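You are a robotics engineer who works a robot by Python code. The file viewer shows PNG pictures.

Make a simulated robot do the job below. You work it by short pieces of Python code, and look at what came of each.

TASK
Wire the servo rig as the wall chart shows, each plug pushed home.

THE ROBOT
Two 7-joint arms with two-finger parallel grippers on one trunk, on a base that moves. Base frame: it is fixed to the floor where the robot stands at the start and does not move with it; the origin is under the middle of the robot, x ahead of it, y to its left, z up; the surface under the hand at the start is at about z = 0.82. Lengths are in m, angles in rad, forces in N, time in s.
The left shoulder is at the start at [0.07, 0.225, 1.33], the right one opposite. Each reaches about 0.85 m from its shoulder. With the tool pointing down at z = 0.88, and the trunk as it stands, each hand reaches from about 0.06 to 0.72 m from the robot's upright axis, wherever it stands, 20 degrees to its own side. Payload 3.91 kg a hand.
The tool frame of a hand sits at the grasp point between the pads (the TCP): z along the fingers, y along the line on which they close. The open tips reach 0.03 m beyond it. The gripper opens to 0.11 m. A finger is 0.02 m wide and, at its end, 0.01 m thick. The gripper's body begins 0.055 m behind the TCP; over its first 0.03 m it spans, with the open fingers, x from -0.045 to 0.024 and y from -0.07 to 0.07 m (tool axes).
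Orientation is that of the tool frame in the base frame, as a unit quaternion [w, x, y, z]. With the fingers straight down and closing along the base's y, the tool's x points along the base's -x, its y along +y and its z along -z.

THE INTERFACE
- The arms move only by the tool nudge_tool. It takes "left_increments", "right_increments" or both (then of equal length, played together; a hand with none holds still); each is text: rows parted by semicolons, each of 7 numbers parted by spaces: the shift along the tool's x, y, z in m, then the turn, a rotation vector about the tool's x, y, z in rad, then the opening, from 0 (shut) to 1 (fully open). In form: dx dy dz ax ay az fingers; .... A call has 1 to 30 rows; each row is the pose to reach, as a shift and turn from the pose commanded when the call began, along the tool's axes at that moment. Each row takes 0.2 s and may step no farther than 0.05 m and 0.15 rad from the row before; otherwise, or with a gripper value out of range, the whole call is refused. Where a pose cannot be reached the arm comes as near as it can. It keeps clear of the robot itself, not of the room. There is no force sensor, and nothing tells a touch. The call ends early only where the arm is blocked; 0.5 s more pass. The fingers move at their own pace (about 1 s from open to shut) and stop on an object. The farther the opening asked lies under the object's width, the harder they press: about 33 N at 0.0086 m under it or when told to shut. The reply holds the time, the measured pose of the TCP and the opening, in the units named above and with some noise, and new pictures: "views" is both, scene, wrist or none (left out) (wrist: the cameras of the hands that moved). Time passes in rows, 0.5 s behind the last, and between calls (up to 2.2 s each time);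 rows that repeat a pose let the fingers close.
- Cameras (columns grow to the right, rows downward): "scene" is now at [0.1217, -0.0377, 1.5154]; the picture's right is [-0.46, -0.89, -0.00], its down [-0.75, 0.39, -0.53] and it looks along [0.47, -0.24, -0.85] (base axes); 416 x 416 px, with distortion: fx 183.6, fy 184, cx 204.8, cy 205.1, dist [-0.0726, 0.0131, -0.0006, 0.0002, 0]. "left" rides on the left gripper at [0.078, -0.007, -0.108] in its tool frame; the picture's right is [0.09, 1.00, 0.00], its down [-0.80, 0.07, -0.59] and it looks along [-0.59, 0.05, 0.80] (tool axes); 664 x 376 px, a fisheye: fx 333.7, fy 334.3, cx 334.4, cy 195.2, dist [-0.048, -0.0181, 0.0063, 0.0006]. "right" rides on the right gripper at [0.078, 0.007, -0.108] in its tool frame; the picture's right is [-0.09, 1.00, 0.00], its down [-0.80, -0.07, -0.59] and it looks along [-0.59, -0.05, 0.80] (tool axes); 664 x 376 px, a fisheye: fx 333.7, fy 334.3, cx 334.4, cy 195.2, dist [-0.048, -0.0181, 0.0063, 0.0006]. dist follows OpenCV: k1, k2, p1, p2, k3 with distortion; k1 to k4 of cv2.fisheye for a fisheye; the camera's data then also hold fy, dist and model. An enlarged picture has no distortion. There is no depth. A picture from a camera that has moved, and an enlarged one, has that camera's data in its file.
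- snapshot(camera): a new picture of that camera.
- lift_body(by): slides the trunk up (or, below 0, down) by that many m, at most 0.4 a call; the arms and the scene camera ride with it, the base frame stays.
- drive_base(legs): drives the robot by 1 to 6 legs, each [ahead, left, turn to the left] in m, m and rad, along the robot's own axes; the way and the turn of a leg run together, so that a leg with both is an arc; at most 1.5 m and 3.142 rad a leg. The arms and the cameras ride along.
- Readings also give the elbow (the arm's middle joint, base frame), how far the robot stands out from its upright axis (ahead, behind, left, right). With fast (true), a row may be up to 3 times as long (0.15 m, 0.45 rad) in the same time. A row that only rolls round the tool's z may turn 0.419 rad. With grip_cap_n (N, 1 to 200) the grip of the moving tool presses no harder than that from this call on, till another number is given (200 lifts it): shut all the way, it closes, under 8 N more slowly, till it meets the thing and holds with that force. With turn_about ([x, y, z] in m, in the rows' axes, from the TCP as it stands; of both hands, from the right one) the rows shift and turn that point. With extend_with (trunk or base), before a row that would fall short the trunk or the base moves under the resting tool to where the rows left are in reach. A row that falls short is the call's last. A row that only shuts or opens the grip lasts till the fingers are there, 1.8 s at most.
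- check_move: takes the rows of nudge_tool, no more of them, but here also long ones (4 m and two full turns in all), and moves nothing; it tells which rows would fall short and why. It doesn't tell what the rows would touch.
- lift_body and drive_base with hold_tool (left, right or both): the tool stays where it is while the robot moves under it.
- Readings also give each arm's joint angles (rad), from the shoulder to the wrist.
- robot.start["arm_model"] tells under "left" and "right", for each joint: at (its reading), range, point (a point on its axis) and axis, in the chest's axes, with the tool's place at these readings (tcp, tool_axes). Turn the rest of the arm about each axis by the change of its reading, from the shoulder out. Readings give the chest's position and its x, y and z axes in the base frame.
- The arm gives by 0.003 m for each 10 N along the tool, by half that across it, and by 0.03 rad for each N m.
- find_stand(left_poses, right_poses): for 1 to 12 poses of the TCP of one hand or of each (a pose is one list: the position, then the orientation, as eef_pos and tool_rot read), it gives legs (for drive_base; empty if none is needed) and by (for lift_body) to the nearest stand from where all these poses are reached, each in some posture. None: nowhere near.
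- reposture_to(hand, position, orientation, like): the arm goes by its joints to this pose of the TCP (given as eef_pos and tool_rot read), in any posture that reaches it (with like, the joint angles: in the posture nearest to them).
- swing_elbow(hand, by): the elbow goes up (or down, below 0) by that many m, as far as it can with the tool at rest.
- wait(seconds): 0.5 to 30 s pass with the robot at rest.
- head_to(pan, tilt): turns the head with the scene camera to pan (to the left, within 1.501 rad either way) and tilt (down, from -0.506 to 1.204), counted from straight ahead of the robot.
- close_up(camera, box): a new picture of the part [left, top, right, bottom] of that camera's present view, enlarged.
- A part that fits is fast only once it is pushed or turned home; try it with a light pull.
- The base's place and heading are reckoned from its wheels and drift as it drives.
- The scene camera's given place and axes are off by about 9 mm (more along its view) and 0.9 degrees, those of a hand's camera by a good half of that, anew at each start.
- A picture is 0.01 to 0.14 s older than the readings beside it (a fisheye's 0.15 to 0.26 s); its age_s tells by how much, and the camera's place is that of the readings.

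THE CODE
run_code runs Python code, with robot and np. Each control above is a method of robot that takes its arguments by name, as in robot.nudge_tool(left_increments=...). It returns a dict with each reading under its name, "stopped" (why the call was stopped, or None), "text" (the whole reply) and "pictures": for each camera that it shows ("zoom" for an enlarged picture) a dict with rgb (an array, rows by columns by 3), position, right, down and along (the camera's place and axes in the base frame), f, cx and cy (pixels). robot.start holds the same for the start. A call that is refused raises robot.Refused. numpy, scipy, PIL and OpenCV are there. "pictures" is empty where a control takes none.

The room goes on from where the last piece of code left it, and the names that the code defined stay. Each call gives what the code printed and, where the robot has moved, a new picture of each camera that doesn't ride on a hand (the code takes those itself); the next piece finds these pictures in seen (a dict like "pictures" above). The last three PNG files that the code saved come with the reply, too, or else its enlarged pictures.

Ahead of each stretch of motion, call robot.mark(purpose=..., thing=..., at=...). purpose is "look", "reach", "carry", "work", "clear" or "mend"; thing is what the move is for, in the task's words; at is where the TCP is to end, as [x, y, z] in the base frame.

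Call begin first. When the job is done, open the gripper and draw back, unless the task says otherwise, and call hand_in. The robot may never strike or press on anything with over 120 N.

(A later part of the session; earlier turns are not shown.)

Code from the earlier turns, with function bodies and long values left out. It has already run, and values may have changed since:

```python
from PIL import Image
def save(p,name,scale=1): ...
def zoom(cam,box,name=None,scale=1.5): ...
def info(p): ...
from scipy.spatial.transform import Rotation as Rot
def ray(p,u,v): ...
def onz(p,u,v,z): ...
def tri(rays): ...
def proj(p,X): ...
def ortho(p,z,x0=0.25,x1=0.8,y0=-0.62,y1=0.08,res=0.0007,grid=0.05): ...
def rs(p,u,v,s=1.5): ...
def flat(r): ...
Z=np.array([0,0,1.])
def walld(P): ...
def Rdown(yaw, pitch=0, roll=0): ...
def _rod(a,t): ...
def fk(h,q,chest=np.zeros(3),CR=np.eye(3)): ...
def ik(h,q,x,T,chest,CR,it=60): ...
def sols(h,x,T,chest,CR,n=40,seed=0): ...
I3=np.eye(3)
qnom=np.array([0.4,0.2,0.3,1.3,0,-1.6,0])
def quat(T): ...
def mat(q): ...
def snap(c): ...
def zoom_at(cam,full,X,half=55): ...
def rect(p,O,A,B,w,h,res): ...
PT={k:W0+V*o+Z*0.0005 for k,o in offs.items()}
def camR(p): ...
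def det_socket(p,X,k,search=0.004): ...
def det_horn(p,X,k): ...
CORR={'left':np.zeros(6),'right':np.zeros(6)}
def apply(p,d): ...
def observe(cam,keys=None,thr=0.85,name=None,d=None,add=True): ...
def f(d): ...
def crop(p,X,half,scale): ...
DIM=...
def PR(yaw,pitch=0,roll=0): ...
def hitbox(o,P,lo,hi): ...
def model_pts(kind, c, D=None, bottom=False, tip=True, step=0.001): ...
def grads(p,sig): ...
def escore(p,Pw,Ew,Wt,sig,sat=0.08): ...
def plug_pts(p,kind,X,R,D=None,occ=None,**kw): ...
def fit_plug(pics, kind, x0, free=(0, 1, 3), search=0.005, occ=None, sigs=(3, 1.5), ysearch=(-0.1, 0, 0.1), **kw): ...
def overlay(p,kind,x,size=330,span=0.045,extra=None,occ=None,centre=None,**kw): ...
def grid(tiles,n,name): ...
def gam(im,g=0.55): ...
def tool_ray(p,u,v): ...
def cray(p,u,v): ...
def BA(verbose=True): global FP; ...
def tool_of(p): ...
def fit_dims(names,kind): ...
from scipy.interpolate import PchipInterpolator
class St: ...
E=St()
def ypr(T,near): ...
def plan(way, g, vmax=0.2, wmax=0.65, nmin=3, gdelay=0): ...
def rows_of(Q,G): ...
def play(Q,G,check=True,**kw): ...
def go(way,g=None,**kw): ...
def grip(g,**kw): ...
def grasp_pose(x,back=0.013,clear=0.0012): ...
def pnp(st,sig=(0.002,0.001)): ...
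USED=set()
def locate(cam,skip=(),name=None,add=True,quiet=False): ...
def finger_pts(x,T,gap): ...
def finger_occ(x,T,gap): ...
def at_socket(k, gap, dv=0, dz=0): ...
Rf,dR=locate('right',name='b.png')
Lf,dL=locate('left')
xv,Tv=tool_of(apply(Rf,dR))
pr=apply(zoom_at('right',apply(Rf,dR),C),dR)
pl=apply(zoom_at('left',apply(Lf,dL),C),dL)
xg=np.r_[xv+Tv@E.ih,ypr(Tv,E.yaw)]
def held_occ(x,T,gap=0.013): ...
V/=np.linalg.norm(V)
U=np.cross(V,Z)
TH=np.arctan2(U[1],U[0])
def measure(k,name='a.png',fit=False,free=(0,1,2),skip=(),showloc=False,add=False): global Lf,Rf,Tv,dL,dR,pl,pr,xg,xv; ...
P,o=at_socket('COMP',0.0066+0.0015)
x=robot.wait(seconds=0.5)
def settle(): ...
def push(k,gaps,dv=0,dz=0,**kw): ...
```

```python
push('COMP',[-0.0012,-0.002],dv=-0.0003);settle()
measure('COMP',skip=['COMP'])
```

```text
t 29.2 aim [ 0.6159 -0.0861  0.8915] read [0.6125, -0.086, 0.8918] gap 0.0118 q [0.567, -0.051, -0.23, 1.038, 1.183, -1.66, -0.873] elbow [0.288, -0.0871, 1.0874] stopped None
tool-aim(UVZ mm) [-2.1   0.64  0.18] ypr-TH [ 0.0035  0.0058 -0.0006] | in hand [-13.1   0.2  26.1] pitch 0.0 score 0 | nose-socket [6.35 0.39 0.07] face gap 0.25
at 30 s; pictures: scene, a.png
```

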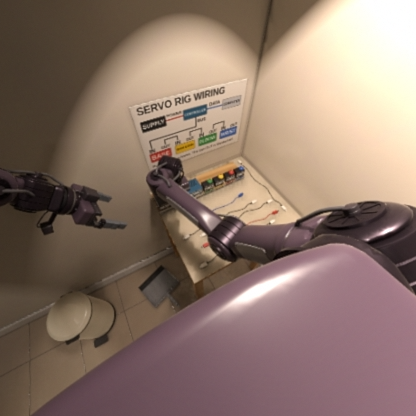

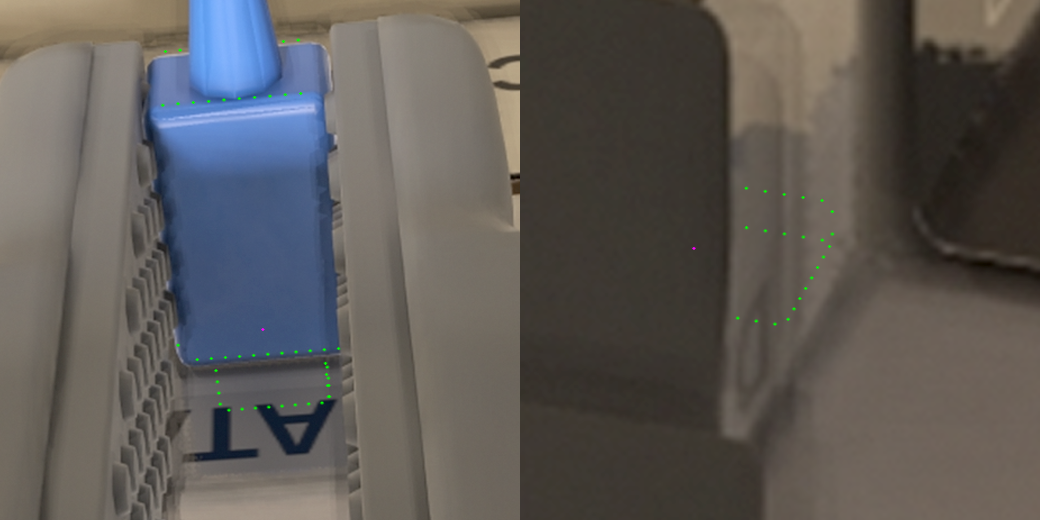

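```python
push('COMP',[-0.0035,-0.0035,-0.001,0.0013],dv=-0.0002);settle()
measure('COMP',skip=['COMP'])
```

```text
t 30.9 aim [ 0.6127 -0.0857  0.8915] read [0.6126, -0.086, 0.8917] gap 0.0118 q [0.557, -0.047, -0.239, 1.058, 1.19, -1.66, -0.874] elbow [0.2841, -0.0884, 1.0848] stopped None
tool-aim(UVZ mm) [1.15 0.59 0.01] ypr-TH [ 0.0036 -0.0032 -0.003 ] | in hand [-13.1   0.2  26.1] pitch 0.0 score 0 | nose-socket [6.53 0.38 0.08] face gap 0.07
at 31 s; pictures: scene, a.png
```

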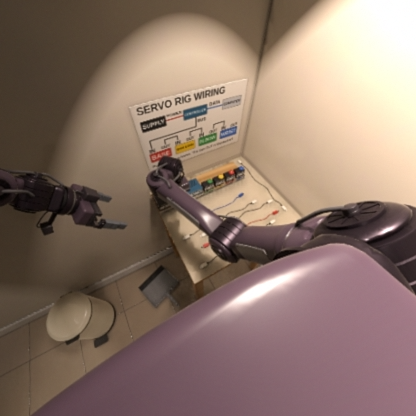

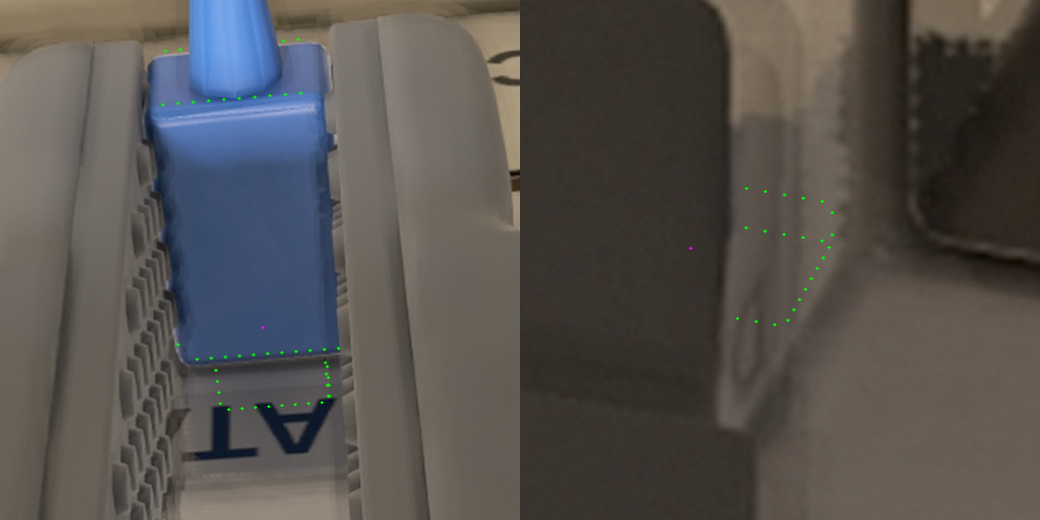

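```python
USED.add('COMP')
Lf=snap('left');Lc=apply(Lf,CORR['left'])
X=onz(Lc,426/1.5,255/1.5,0.8245);print(X)
p=apply(zoom_at('left',Lc,X),CORR['left'])
xb,s=fit_plug([p],'b',np.r_[X-V*0.011,TH-np.pi/2,0,0],search=0.008,ysearch=(-.3,-.15,0,.15,.3));print(xb,s)
Image.fromarray(overlay(p,'b',xb,size=500,span=0.08)).save('a.png');save(Lf,'b.png',1.5)
```

```text
[ 0.5181 -0.3674  0.8245]
[ 0.5196 -0.3779  0.8245 -1.4877  0.      0.    ] 0.7052991429297537
at 31 s; pictures: a.png, b.png
```

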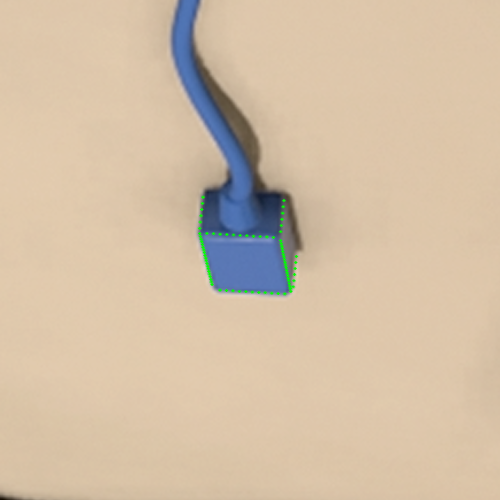

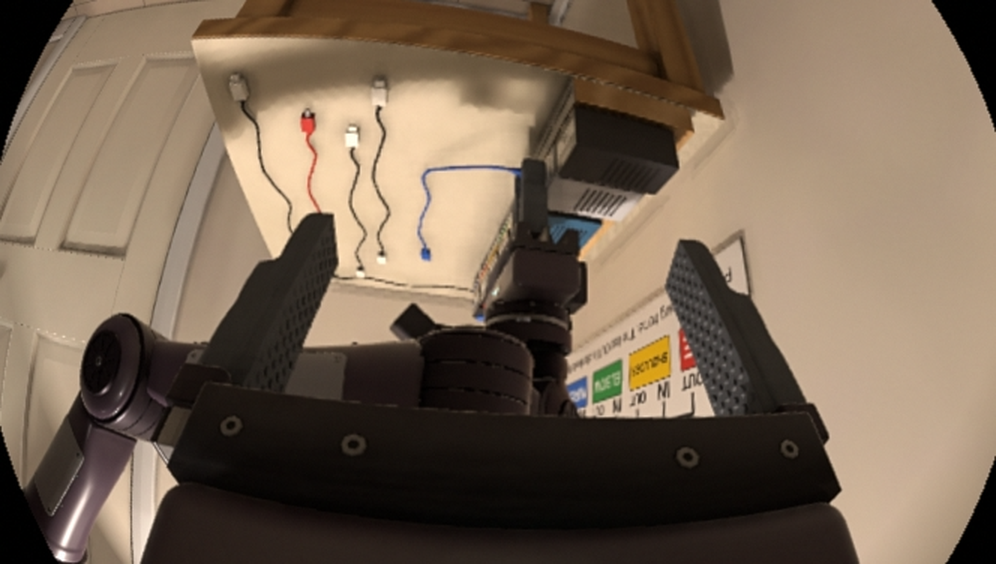

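```python
def release(thing):
    robot.mark(purpose='clear',thing=thing,at=(E.x+Z*0.03-U*0.004).round(4).tolist());grip(0.15)
def hover_from_socket(x,thing,h=0.03,zc=0.93,g=0.22,via=None):
    G,o=grasp_pose(x);robot.mark(purpose='reach',thing=thing,at=G.round(4).tolist())
    A=E.x+Z*0.02-U*0.003;Hh=G+Z*h;B=E.x+(Hh-E.x)*0.2;B[2]=zc;C=E.x+(Hh-E.x)*0.85;C[2]=max(Hh[2]+0.02,zc-0.02)
    way=[(A,(E.yaw,0,0)),(B,(E.yaw+(o[0]-E.yaw)*0.2,0,0)),(C,(E.yaw+(o[0]-E.yaw)*0.88,0,0)),(Hh,o)]
    ok=go(way,g,vmax=0.17,gdelay=3)
    if ok: settle()
    return ok
def see_plug(kind,x0,name='a.png',search=0.005,ysearch=(-.15,0,.15),stereo=False,free=(0,1,3)):
    global Rf,dR,xv,Tv,pr,pl
    Rf,dR=locate('right',add=False);xv,Tv=tool_of(apply(Rf,dR));C=x0[:3]-PR(x0[3])@[0.008,0,0]
    pr=apply(zoom_at('right',apply(Rf,dR),C),dR);Lf,dL=locate('left',add=False,quiet=True);pl=apply(zoom_at('left',apply(Lf,dL),C),dL)
    x,s=fit_plug([pr],kind,x0,search=search,ysearch=ysearch,free=free)
    x2,s2=fit_plug([pr],kind,x,search=0,free=(0,1,2,3,4,5))
    print('tool-aim',np.round((xv-E.x)*1000,1),'\nflat',x,round(s,2),'\nfree',x2,round(s2,2))
    if stereo:
        x3,s3=fit_plug([pr,pl],kind,x,search=0,free=(0,1,2,3));print('stereo',x3,round(s3,2))
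    grid([overlay(p,kind,x,size=500,span=0.06) for p in (pr,pl)],2,name)
    return x
release('blue plug in COMPUTER DATA')
hover_from_socket(xb,'right plug of the blue DATA lead')
xb=see_plug('b',xb,stereo=True);save(Rf,'b.png',1.5)
```

```text
gap 0.0168 None
NOT MOVED right hand would fall short: row 1, 2, 3, 4, 5, 6, 7, 8, 9, 10, 11, 12, 13, 14, 15 (row 1: the arm would meet the robot's body; short by 0.007 m and 0.0 rad; another posture of the arm reaches the last pose; with extend_with the robot looks for a place from which the rows are in reach)
right e [-0.2  0.6  0.1 -0.3  0.5  1.1] {'SUP': 0.0, 'CPOW': 0.02, 'CDATA': 0.04, 'BUS': 0.01, 'EI': 0.01, 'EO': 0.01, 'SI': 0.02, 'SO': 0.01, 'BI': 0.02, 'BO': 0.03}
tool-aim [ 0.3  1.4 -0.1] 
flat [ 0.5197 -0.3785  0.8245 -1.4833  0.      0.    ] 0.69 
free [ 0.5197 -0.3784  0.8244 -1.4852  0.0311 -0.0013] 0.7
stereo [ 0.5194 -0.3814  0.8228 -1.4851  0.      0.    ] 0.7
at 33 s; pictures: scene, a.png, b.png
```

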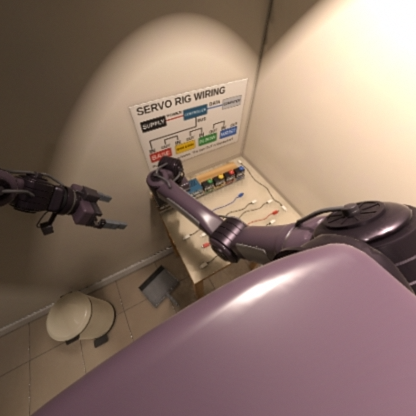

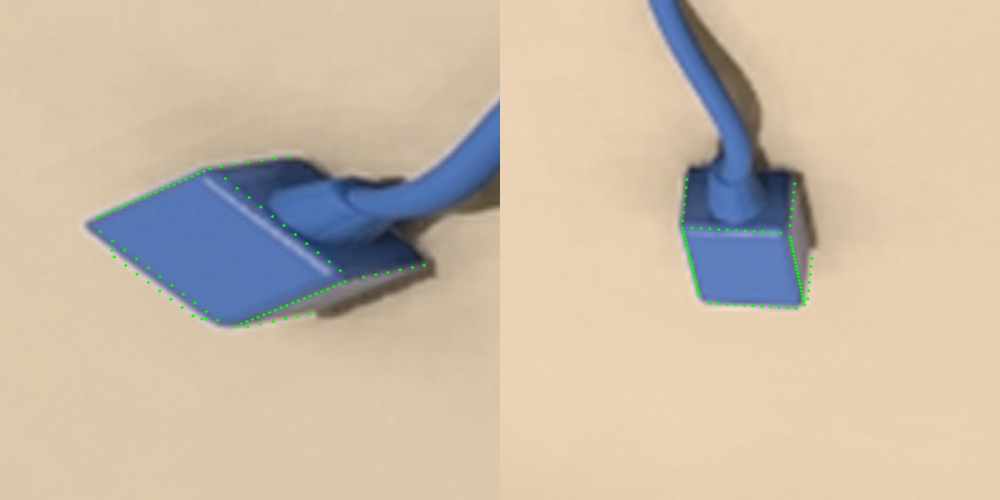

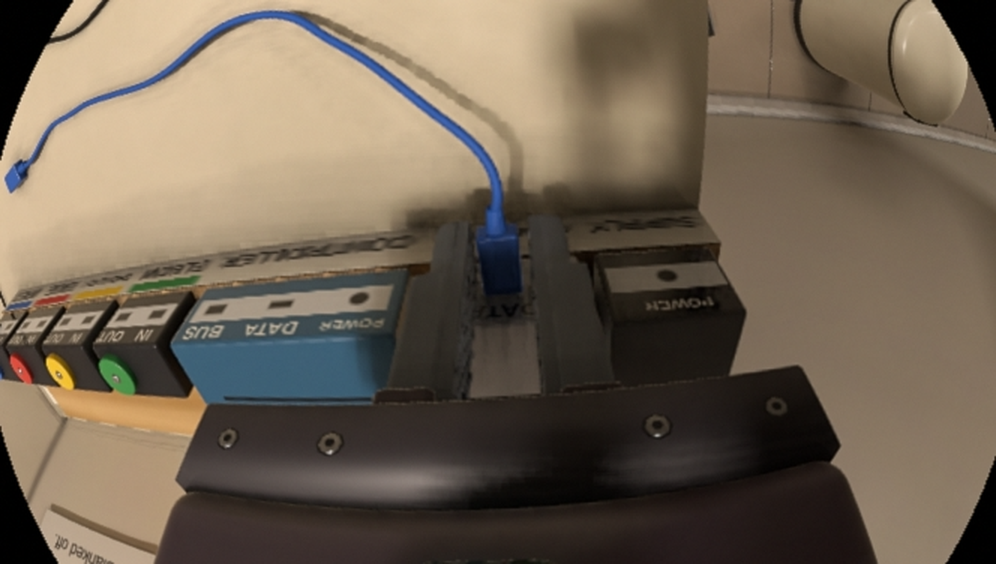

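```python
def probe(d,dyaw=0,pitch=0):
    q=np.r_[E.x+np.array(d),E.yaw+dyaw,pitch,0]
    c=robot.check_move(right_increments=rows_of([q],[E.g]));print(d,dyaw,pitch,'->',c['text'][:170])
for d in [(0,0,0.003),(0,0,0.01),(0,0,0.03),(0,0,-0.01),(0,-0.02,0),(0,0.02,0),(0,0.05,0),(-0.02,0,0),(0.01,0,0),(0,-0.1,0.02),(-0.1,0,0.02)]: probe(d)
probe((0,0,0.03),0.3);probe((0,0,0.03),-0.3);probe((0,0,0.03),0,-0.1);probe((0,0,0.03),0,-0.2)
print(E.rd['text'])
save(snap('left'),'a.png',1.5);zoom('scene',[135,140,285,290],'b.png',2)
```

```text
(0, 0, 0.003) 0 0 -> every row is in reach
(0, 0, 0.01) 0 0 -> every row is in reach
(0, 0, 0.03) 0 0 -> right hand would fall short: row 1 (row 1: the arm would meet the robot's body; short by 0.018 m and 0.0 rad; another posture of the arm reaches the last pose; with exten
(0, 0, -0.01) 0 0 -> every row is in reach
(0, -0.02, 0) 0 0 -> every row is in reach
(0, 0.02, 0) 0 0 -> every row is in reach
(0, 0.05, 0) 0 0 -> every row is in reach
(-0.02, 0, 0) 0 0 -> every row is in reach
(0.01, 0, 0) 0 0 -> every row is in reach
(0, -0.1, 0.02) 0 0 -> every row is in reach
(-0.1, 0, 0.02) 0 0 -> right hand would fall short: row 1 (row 1: the arm would meet the robot's body; short by 0.088 m and 0.0 rad; another posture of the arm reaches the last pose; with exten
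(0, 0, 0.03) 0.3 0 -> every row is in reach
(0, 0, 0.03) -0.3 0 -> right hand would fall short: row 1 (row 1: the arm would meet the robot's body; short by 0.022 m and 0.227 rad; another posture of the arm reaches the last pose; with ext
(0, 0, 0.03) 0 -0.1 -> every row is in reach
(0, 0, 0.03) 0 -0.2 -> every row is in reach
time: 32.8
left_eef_pos: [0.5657, 0.1464, 1.0711]
left_tool_rot: [0.207, 0.656, 0.7, -0.193]
left_finger_gap: 0.1103
left_joint angles: [1.477, 0.642, -1.539, 1.623, -1.045, 0.202, 1.075]
left_elbow: [0.3619, 0.506, 1.309]
right_eef_pos: [0.6127, -0.0851, 0.8918]
right_tool_rot: [0.002, 0.043, 0.999, -0.001]
right_finger_gap: 0.0168
right_joint angles: [0.553, -0.044, -0.244, 1.065, 1.196, -1.665, -0.874]
right_elbow: [0.2821, -0.0906, 1.0873]
right joints allow a turn about the tool's z of: [4.189, -4.363]
trunk travel left (down, up): [-0.825, 0.115]
robot x, y, heading: [0.0418, 0.1207, 0.001]
stands out: [0.622, 0.265, 0.457, 0.282]
chest position: [0.0472, 0.1189, 1.3298]
chest axes: [[1.0, -0.001, -0.0047], [0.001, 1.0, -0.0003], [0.0047, 0.0003, 1.0]]
head pan, tilt: [-0.599, 0.949]
at 33 s; pictures: scene, a.png, b.png
```

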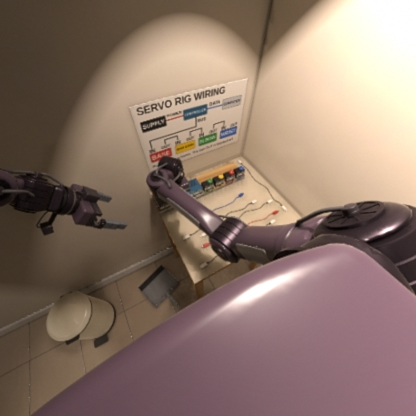

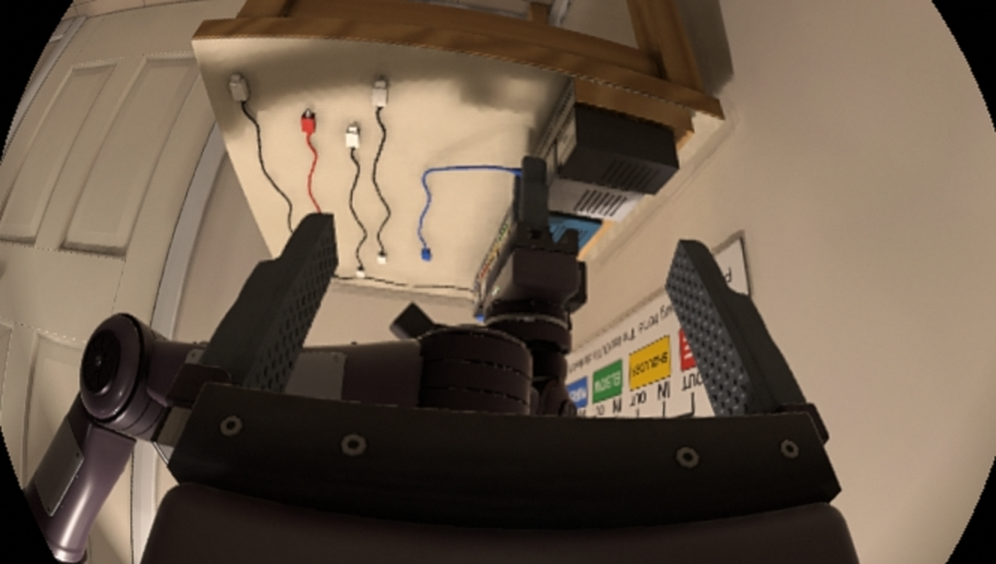

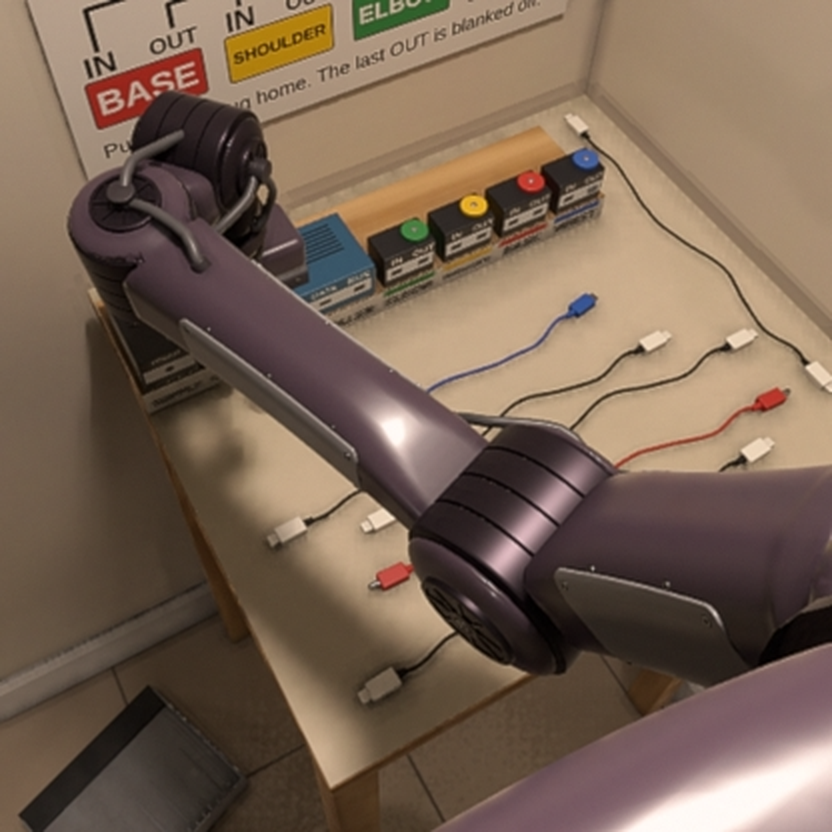

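```python
ch0=np.array([0.047,0.119,1.33])
tg=[(k,PT[k]-U*0.009+Z*0.0261,TH) for k in ['SUP','COMP','CDATA','BUS','SI','WI']]+[('WIup',PT['WI']-U*0.05+Z*0.08,TH),('bluR',[0.52,-0.365,0.851],-1.49),('k3R',[0.455,-0.39,0.851],TH-np.pi/2),('k2R',[0.418,-0.455,0.851],TH-np.pi/2),('k4N',[0.354,-0.485,0.851],TH-np.pi),('k1L',[0.345,-0.04,0.851],TH+np.pi/2),('mid',[0.5,-0.28,0.93],-0.6)]
for dch in [(0,0,0.04),(0,0,0.06),(0,-0.07,0.09),(0,-0.08,0.1)]:
    out=[]
    for n,x,yaw in tg:
        q0=qnom.copy();q0[6]=-(yaw-TH)*0.9
        q,e,P=ik('right',q0,np.array(x),Rdown(yaw),ch0+dch,I3);out.append('%s q4 %.2f q6 %.2f%s'%(n,q[3],q[5],' FAIL' if e>5e-4 else ''))
    print(dch,'; '.join(out))
```

```text
(0, 0, 0.04) SUP q4 1.05 q6 -1.54; COMP q4 1.11 q6 -1.55; CDATA q4 1.13 q6 -1.56; BUS q4 1.12 q6 -1.55; SI q4 1.01 q6 -1.52; WI q4 0.67 q6 -1.40; WIup q4 1.12 q6 -1.66; bluR q4 1.09 q6 -1.46; k3R q4 1.27 q6 -1.51; k2R q4 1.18 q6 -1.49; k4N q4 1.25 q6 -1.50; k1L q4 1.94 q6 -1.48; mid q4 1.58 q6 -1.74
(0, 0, 0.06) SUP q4 0.98 q6 -1.48; COMP q4 1.05 q6 -1.49; CDATA q4 1.07 q6 -1.50; BUS q4 1.05 q6 -1.50; SI q4 0.94 q6 -1.46; WI q4 0.55 q6 -1.32; WIup q4 1.06 q6 -1.60; bluR q4 1.01 q6 -1.40; k3R q4 1.20 q6 -1.45; k2R q4 1.11 q6 -1.42; k4N q4 1.18 q6 -1.44; k1L q4 1.88 q6 -1.43; mid q4 1.53 q6 -1.69
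(0, -0.07, 0.09) SUP q4 0.75 q6 -1.34; COMP q4 0.88 q6 -1.38; CDATA q4 0.98 q6 -1.41; BUS q4 0.99 q6 -1.42; SI q4 0.95 q6 -1.41; WI q4 0.73 q6 -1.33; WIup q4 1.18 q6 -1.58; bluR q4 1.07 q6 -1.35; k3R q4 1.27 q6 -1.39; k2R q4 1.23 q6 -1.38; k4N q4 1.32 q6 -1.39; k1L q4 1.71 q6 -1.37; mid q4 1.55 q6 -1.62
(0, -0.08, 0.1) SUP q4 0.66 q6 -1.29; COMP q4 0.82 q6 -1.34; CDATA q4 0.93 q6 -1.38; BUS q4 0.95 q6 -1.39; SI q4 0.93 q6 -1.38; WI q4 0.71 q6 -1.31; WIup q4 1.18 q6 -1.56; bluR q4 1.05 q6 -1.33; k3R q4 1.26 q6 -1.36; k2R q4 1.22 q6 -1.35; k4N q4 1.31 q6 -1.37; k1L q4 1.66 q6 -1.35; mid q4 1.53 q6 -1.59
at 33 s; pictures: none, as the robot has not moved
```

```python
def plan(way,g,vmax=0.2,wmax=0.65,nmin=3,gdelay=0):
    # way: (TCP place as if upright, (yaw,pitch,roll)); leaning turns about the fingertips
    tip=np.array([0,0,0.03])
    K=np.array([np.r_[E.x+E.T@tip+Z*0.03,ypr(E.T,E.yaw)]]+[np.r_[w[0],w[1]] for w in way])
    d=np.maximum(np.linalg.norm(np.diff(K[:,:3],axis=0),axis=1)/vmax,np.linalg.norm(np.diff(K[:,3:],axis=0),axis=1)/wmax)+1e-4
    s=np.r_[0,np.cumsum(d)];F=PchipInterpolator(s,K,axis=0)
    n=max(nmin,int(np.ceil(s[-1]/0.2))+1)
    while True:
        w=np.ones(n)
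        if n>=3: w[0]=0.55;w[-1]=0.35;w[-2]=0.75
        Q=F(np.cumsum(w)/w.sum()*s[-1]);Q[-1]=K[-1]
        Ts=[E.T]+[Rdown(*q[3:]) for q in Q]
        for q,T in zip(Q,Ts[1:]): q[:3]-=Z*0.03+T@tip
        Xs=np.vstack([E.x,Q[:,:3]])
        if max(np.linalg.norm(np.diff(Xs,axis=0),axis=1))<0.049 and max(Rot.from_matrix(a.T@b).magnitude() for a,b in zip(Ts,Ts[1:]))<0.147: break
        n+=1
    return Q,[E.g if i<gdelay else g for i in range(n)]
def feasible(Q,G):
    if len(Q)>30:
        ix=np.unique(np.round(np.linspace(0,len(Q)-1,30)).astype(int));Q=Q[ix];G=[G[i] for i in ix]
    c=robot.check_move(right_increments=rows_of(Q,G));return 'every row is in reach' in c,c['text']
def way_from_socket(x,pk,h=0.03,zc=0.925):
    G,o=grasp_pose(x);Hh=G+Z*h;dy=o[0]-E.yaw
    A=E.x+Z*0.016-U*0.002;B=E.x+(Hh-E.x)*0.2;B[2]=zc;C=E.x+(Hh-E.x)*0.75;C[2]=max(Hh[2]+0.02,zc-0.015)
    return [(A,(E.yaw,-0.2*pk,0)),(B,(E.yaw+dy*0.1,-pk,0)),(C,(E.yaw+dy*0.8,-pk*0.9,0)),(Hh,o)]
E.x=at_socket('COMP',0.0013,dv=0.0004)[0]
for pk in [0.15,0.25,0.35,0.45,0.55]:
    Q,Gs=plan(way_from_socket(xb,pk),0.22,vmax=0.17,gdelay=3);ok,t=feasible(Q,Gs);print(pk,len(Q),t[:200])
```

```text
0.15 14 right hand would fall short: row 2, 3, 4, 5, 6, 7, 8, 9, 10, 11, 12, 13, 14 (row 2: the arm would meet the robot's body; short by 0.029 m and 0.087 rad; another posture of the arm reaches the last pos
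0.25 14 every row is in reach
0.35 16 every row is in reach
0.45 19 every row is in reach
0.55 20 every row is in reach
at 33 s; pictures: scene
```

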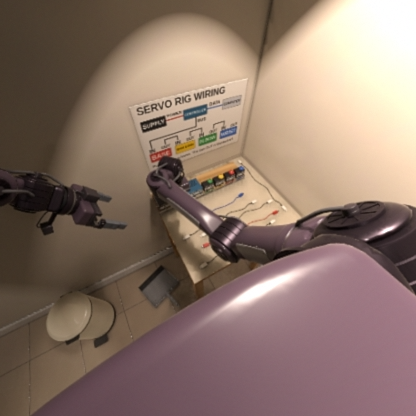

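```python
def go_lean(mk,g,pks=(0.0,0.2,0.3,0.4,0.5,0.6),margin=0.06,**pk):
    for p in pks:
        ok,t=feasible(*plan(mk(p),g,**pk))
        if ok:
            if p>0 and feasible(*plan(mk(p+margin),g,**pk))[0]: p+=margin
            print('lean',p);ok=play(*plan(mk(p),g,**pk),check=False)
            if ok: settle()
            return ok
    print('NOT MOVED',t[:400]);return False
def hover_from_socket(x,thing,g=0.22,**kw):
    robot.mark(purpose='reach',thing=thing,at=grasp_pose(x)[0].round(4).tolist())
    return go_lean(lambda p:way_from_socket(x,p,**kw),g,vmax=0.17,gdelay=3)
if hover_from_socket(xb,'right plug of the blue DATA lead'):
    xb=see_plug('b',xb,stereo=True);save(Rf,'b.png',1.5)
```

```text
lean 0.26
t 36.9 aim [ 0.5185 -0.3655  0.8812] read [0.5176, -0.3666, 0.8822] gap 0.0242 q [0.4, 0.241, 0.316, 1.171, 1.094, -1.67, 0.005] elbow [0.2412, -0.1836, 1.0671] stopped None
right e [ 0.6 -0.2  1.   0.9  0.4  0.6] {'SI': 0.01, 'SO': 0.02, 'BI': 0.02, 'BO': 0.01}
tool-aim [ 0.8 -1.7  0.8] 
flat [ 0.5195 -0.3797  0.8245 -1.4796  0.      0.    ] 0.55 
free [ 0.5196 -0.3791  0.8254 -1.4786  0.0566 -0.0066] 0.62
stereo [ 0.5195 -0.3799  0.8241 -1.48    0.      0.    ] 0.55
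at 37 s; pictures: scene, a.png, b.png
```

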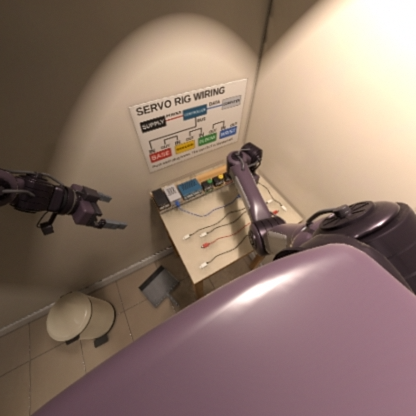

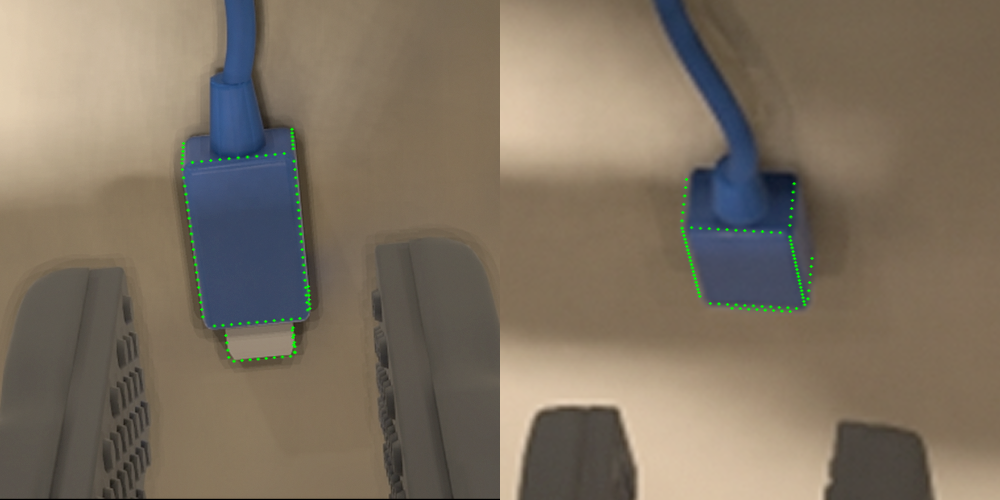

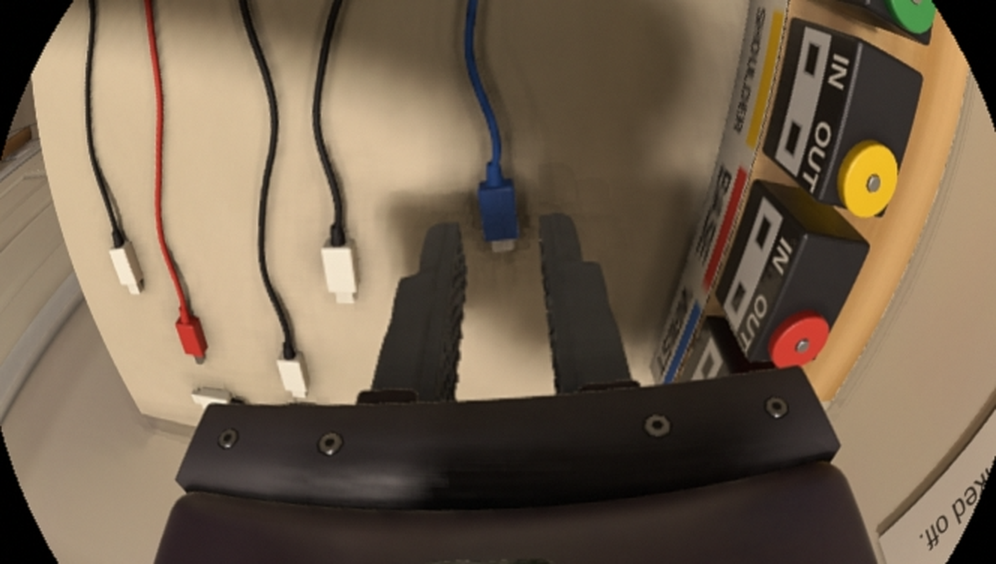

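```python
DIM['b'].update(H=0.0086,r=0.0009)
def pick(kind,x,thing,back=0.013,clear=0.0012,name='a.png'):
    global Rf,dR,xv,Tv,pr
    E.x,E.T=xv,Tv;G,o=grasp_pose(x,back,clear);robot.mark(purpose='reach',thing=thing,at=G.round(4).tolist())
    if not go([(G+Z*0.014,o),(G,o)],vmax=0.07): return False
    grip(0);E.kind=kind;E.pitch=0.0;E.G=G
    return inhand(np.array([-back,0,0.03+clear-0.0046]),name)
def inhand(ih0,name='a.png'):
    # right camera alone, height in the hand as given
    global pr
    Rf=snap('right');p0=apply(Rf,CORR['right']);x_,T_=tool_of(p0);a=ypr(T_,E.yaw)
    x0=np.r_[x_+T_@ih0,a+[0,E.pitch,0]];pr=apply(zoom_at('right',p0,x0[:3]+T_[:,0]*0.008),CORR['right']);occ=held_occ(x_,T_)
    x,s=fit_plug([pr],E.kind,x0,free=(0,1),search=0.0014,ysearch=(0,),occ=occ,sigs=(3,1.5),step=0.0005,bottom=False)
    E.ih=T_.T@(x[:3]-x_);print('in hand',np.round(E.ih*1000,2),round(s,2))
    if name: Image.fromarray(overlay(pr,E.kind,x,size=420,span=0.045,occ=occ)).save(name)
    return E.rd['right_finger_gap']>0.0105
def way_to_socket(k,pk,lift=0.06,gap=None,xback=0.035,early=0.45):
    gap=DIM[E.kind]['TL']+0.004 if gap is None else gap
    P,o=at_socket(k,gap);x0=E.x.copy();dy=TH-E.yaw
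    A=x0+Z*0.015;D=P-U*0.008+Z*0.012;C=P-U*xback*0.6+Z*0.028;C+=V*np.clip((x0-C)@V*0.15,-0.03,0.03)
    B=x0+(C-x0)*0.3;B[2]=x0[2]+lift
    return [(A,(E.yaw,-0.15*pk,0)),(B,(E.yaw+dy*early,-pk,0)),(C,(E.yaw+dy*0.95,-0.7*pk-E.pitch,0)),(D,(TH,-0.2*pk-E.pitch,0)),(P,o)]
def carry(k,thing,mk=None,**kw):
    robot.mark(purpose='carry',thing=thing,at=at_socket(k,0.011)[0].round(4).tolist())
    return go_lean(mk or (lambda p:way_to_socket(k,p,**kw)),0,vmax=0.13)
ok=pick('b',xb,'right plug of the blue DATA lead',name='b.png')
if ok and carry('CDATA','blue DATA plug to CONTROLLER DATA'):
    measure('CDATA',fit=True,showloc=True);save(Lf,'c.png',1.5)
```

```text
t 38.6 aim [ 0.5184 -0.3667  0.8512] read [0.518, -0.3668, 0.8508] gap 0.0242 q [0.435, 0.173, 0.426, 1.087, 1.026, -1.534, -0.002] elbow [0.2546, -0.1661, 1.073] stopped None
gap 0.0117 None
in hand [-14.02  -0.02  26.6 ] 0.56
lean 0.26
t 43.7 aim [ 0.5951 -0.166   0.892 ] read [0.5935, -0.1631, 0.8919] gap 0.0117 q [0.41, 0.072, -0.073, 1.272, 0.782, -1.71, -0.648] elbow [0.2496, -0.1258, 1.0631] stopped None
right e [-0.4  1.   1.6 -0.1  1.  -1.2] {'SUP': 0.03, 'EI': 0.03, 'EO': 0.07, 'SI': 0.01, 'SO': 0.0, 'BI': 0.02, 'BO': 0.02, 'WI': 0.03}
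left e [ 0.2 -0.2  0.1  0.3 -0.5 -0.8] {'SUP': 0.08, 'CDATA': 0.07, 'BUS': 0.07}
tool-aim(UVZ mm) [ 0.01  2.38 -0.46] ypr-TH [-0.0011 -0.0016  0.0032] | in hand [-14.12  -0.18  26.14] pitch 0.0 score 0.45 | nose-socket [-3.85  2.28  0.04] face gap 10.45
at 44 s; pictures: scene, b.png, a.png, c.png
```

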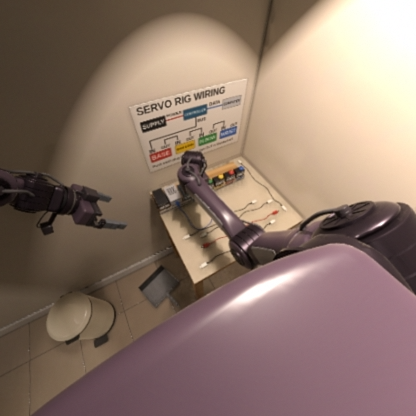

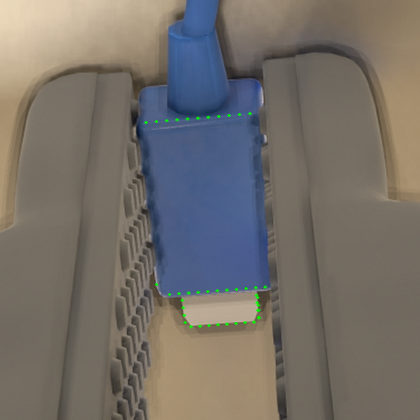

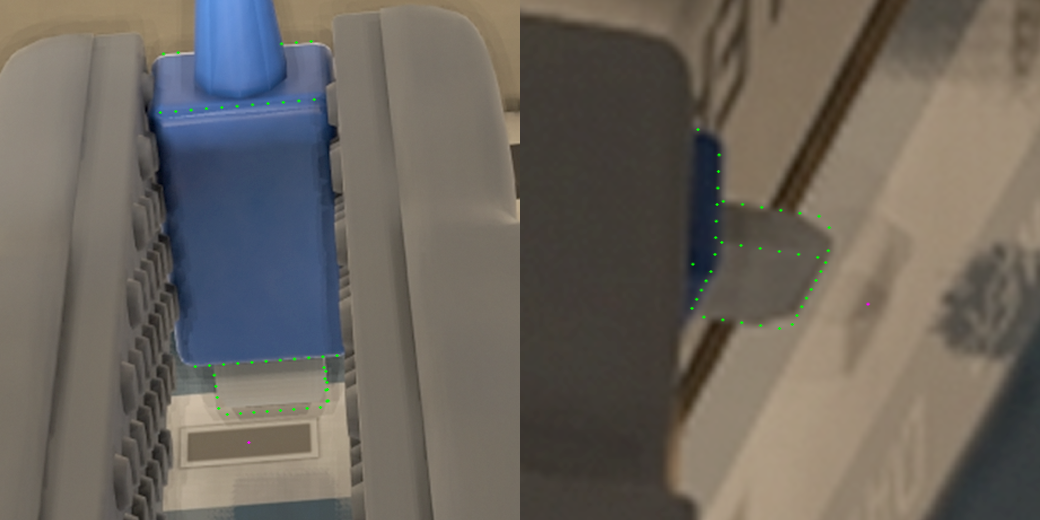

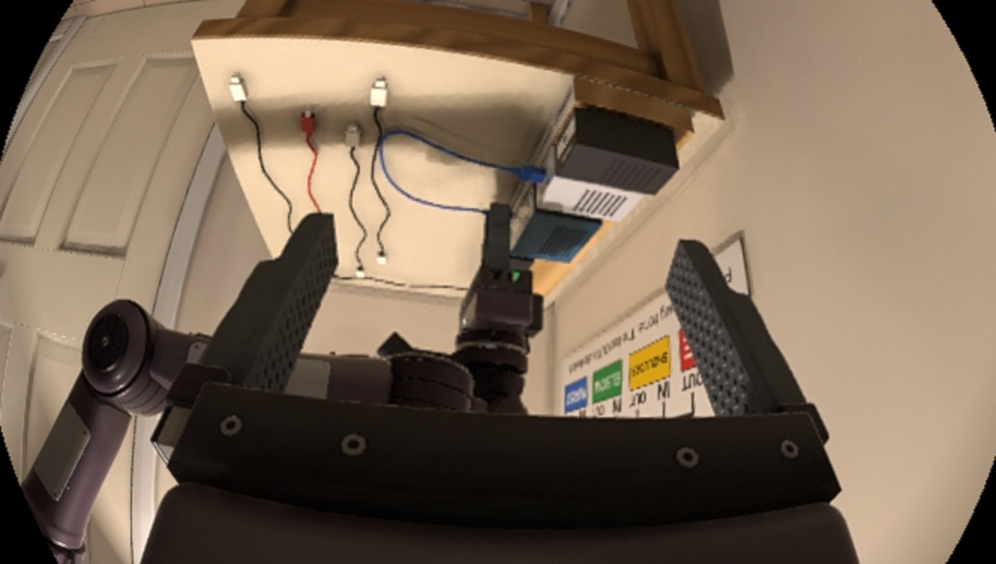

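```python
def enter(k,thing,adopt=True,dv=0,dz=0):
    if adopt: E.ih=Tv.T@(xg[:3]-xv)
    E.x,E.T=xv,Tv;TL=DIM[E.kind]['TL']
    robot.mark(purpose='work',thing=thing,at=at_socket(k,0)[0].round(4).tolist())
    if not push(k,[TL+0.0025,TL+0.0012,TL-0.0008,TL-0.0028],dv=dv,dz=dz): return None
    settle();return measure(k,skip=[k])
def home(k,over=0.0035,dv=0,dz=0,name='a.png'):
    if not push(k,[0.0015,-0.001,-over+0.0007,-over,-over,-0.001,0.0013],dv=dv,dz=dz): return None
    settle();return measure(k,skip=[k],name=name)
d=enter('CDATA','push the blue plug home in CONTROLLER DATA')
```

```text
t 45.4 aim [ 0.6018 -0.1665  0.8915] read [0.6005, -0.1679, 0.8929] gap 0.0117 q [0.435, 0.075, -0.072, 1.236, 0.771, -1.707, -0.641] elbow [0.2559, -0.128, 1.0701] stopped None
tool-aim(UVZ mm) [-1.82 -0.85  0.54] ypr-TH [-0.0016  0.0062 -0.0038] | in hand [-14.12  -0.18  26.14] pitch 0.0 score 0 | nose-socket [ 0.81 -0.98  0.42] face gap 5.79
at 46 s; pictures: scene, a.png
```

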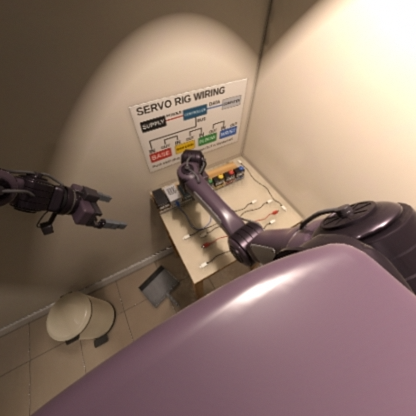

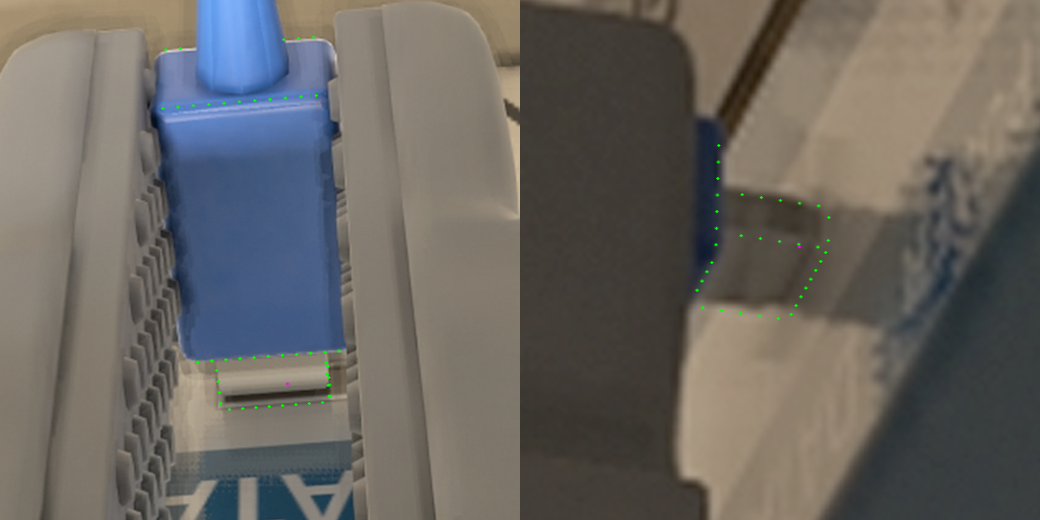

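```python
push('CDATA',[0.0055,0.005,0.0038,0.003],dv=0.0009,dz=-0.0002);settle()
d=measure('CDATA',skip=['CDATA'])
```

```text
t 46.8 aim [ 0.6027 -0.1656  0.8913] read [0.6008, -0.1674, 0.8929] gap 0.0117 q [0.435, 0.073, -0.073, 1.236, 0.771, -1.707, -0.639] elbow [0.2559, -0.128, 1.0701] stopped None
tool-aim(UVZ mm) [-2.33 -1.09  0.7 ] ypr-TH [-0.0027  0.0062 -0.0052] | in hand [-14.12  -0.18  26.14] pitch 0.0 score 0 | nose-socket [ 1.11 -0.38  0.38] face gap 5.49
at 47 s; pictures: scene, a.png
```

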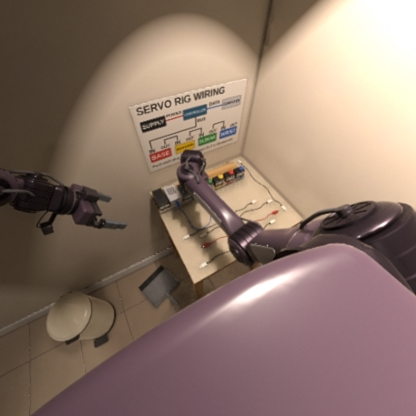

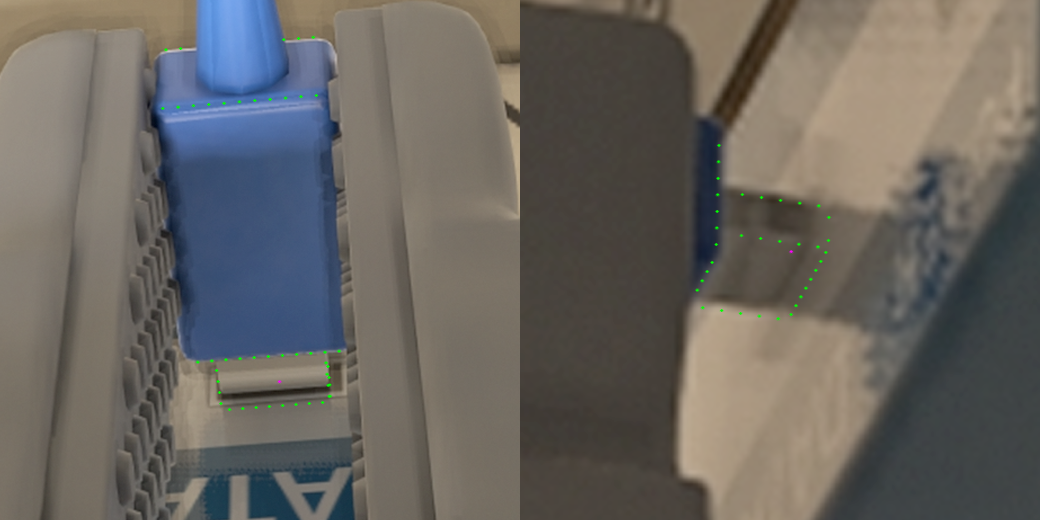

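```python
push('CDATA',[0.002,0.001],dv=0.001,dz=-0.0005);settle()
d=measure('CDATA',skip=['CDATA'])
```

```text
t 48.0 aim [ 0.6047 -0.1657  0.891 ] read [0.6005, -0.1672, 0.8911] gap 0.0117 q [0.445, 0.072, -0.073, 1.222, 0.768, -1.705, -0.637] elbow [0.2584, -0.1274, 1.0681] stopped None
tool-aim(UVZ mm) [-2.91 -0.82  1.11] ypr-TH [-0.0027  0.0112 -0.0045] | in hand [-14.12  -0.18  26.14] pitch 0.0 score 0 | nose-socket [2.39 0.01 0.39] face gap 4.21
at 49 s; pictures: scene, a.png
```

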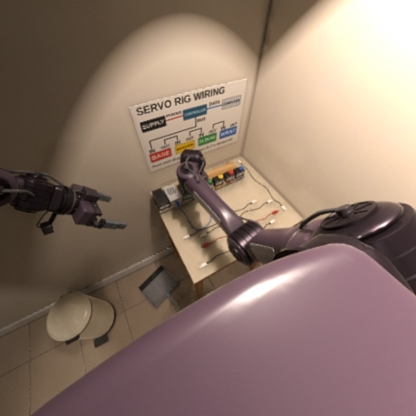

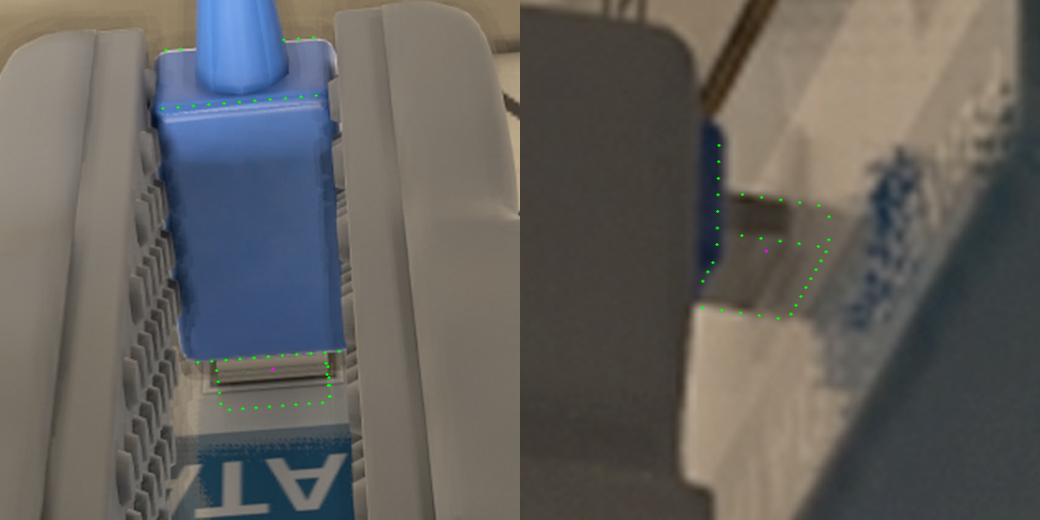

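```python
def home(k,over=0.0038,dv=0,dz=0,name='a.png',start=0.0015):
    if not push(k,[g for g in [0.0015,-0.001] if g<=start]+[-over+0.0007,-over,-over,-0.001,0.0013],dv=dv,dz=dz): return None
    settle();return measure(k,skip=[k],name=name)
d=home('CDATA',dv=0.0007,dz=0.0,start=0)
```

```text
t 50.0 aim [ 0.6043 -0.166   0.8915] read [0.6044, -0.1663, 0.8921] gap 0.0117 q [0.449, 0.068, -0.066, 1.218, 0.763, -1.696, -0.637] elbow [0.2617, -0.127, 1.0701] stopped None
tool-aim(UVZ mm) [ 1.33 -0.41  0.5 ] ypr-TH [-0.0006  0.0039 -0.0047] | in hand [-14.12  -0.18  26.14] pitch 0.0 score 0 | nose-socket [6.53 0.16 0.42] face gap 0.07
at 51 s; pictures: scene, a.png
```

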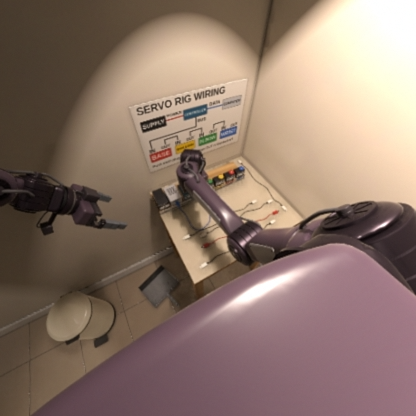

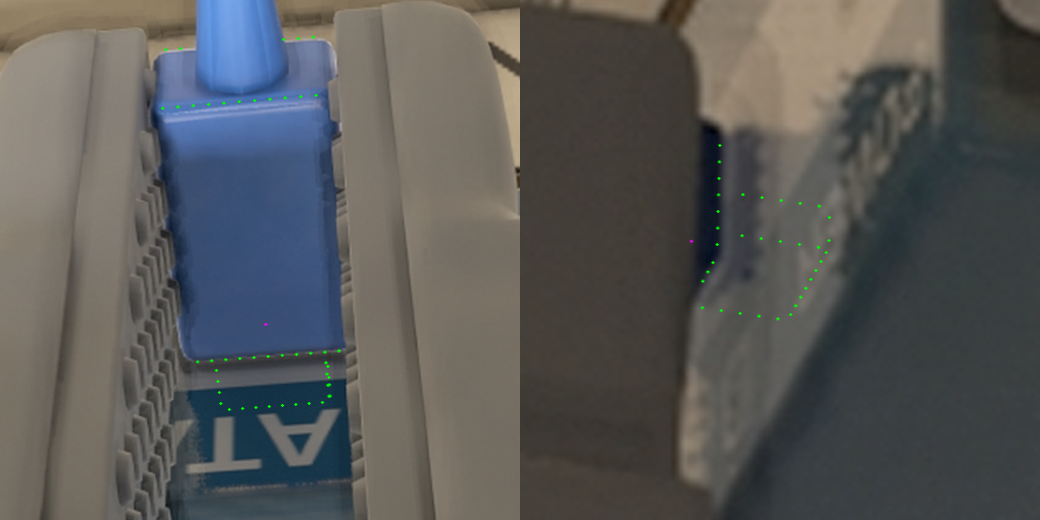

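```python
USED.add('CDATA')
Lf=snap('left');Lc=apply(Lf,CORR['left'])
p=apply(zoom_at('left',Lc,[0.48,-0.09,0.824]),CORR['left']);save(p,'a.png',1.3)
Rf=snap('right');save(Rf,'b.png',1.5)
for k,x0 in dict(k3R=[0.4555,-0.405,0.8245,TH-np.pi/2,0,0]).items():
    p=apply(zoom_at('left',Lc,x0[:3]),CORR['left']);x,s=fit_plug([p],'k',x0,search=0.008);print(k,x,s);xk=x
    Image.fromarray(overlay(p,'k',x,size=400,span=0.08)).save('c.png')
```

```text
k3R [ 0.4527 -0.4053  0.8245 -1.6881  0.      0.    ] 0.45446433938237174
at 51 s; pictures: a.png, b.png, c.png
```

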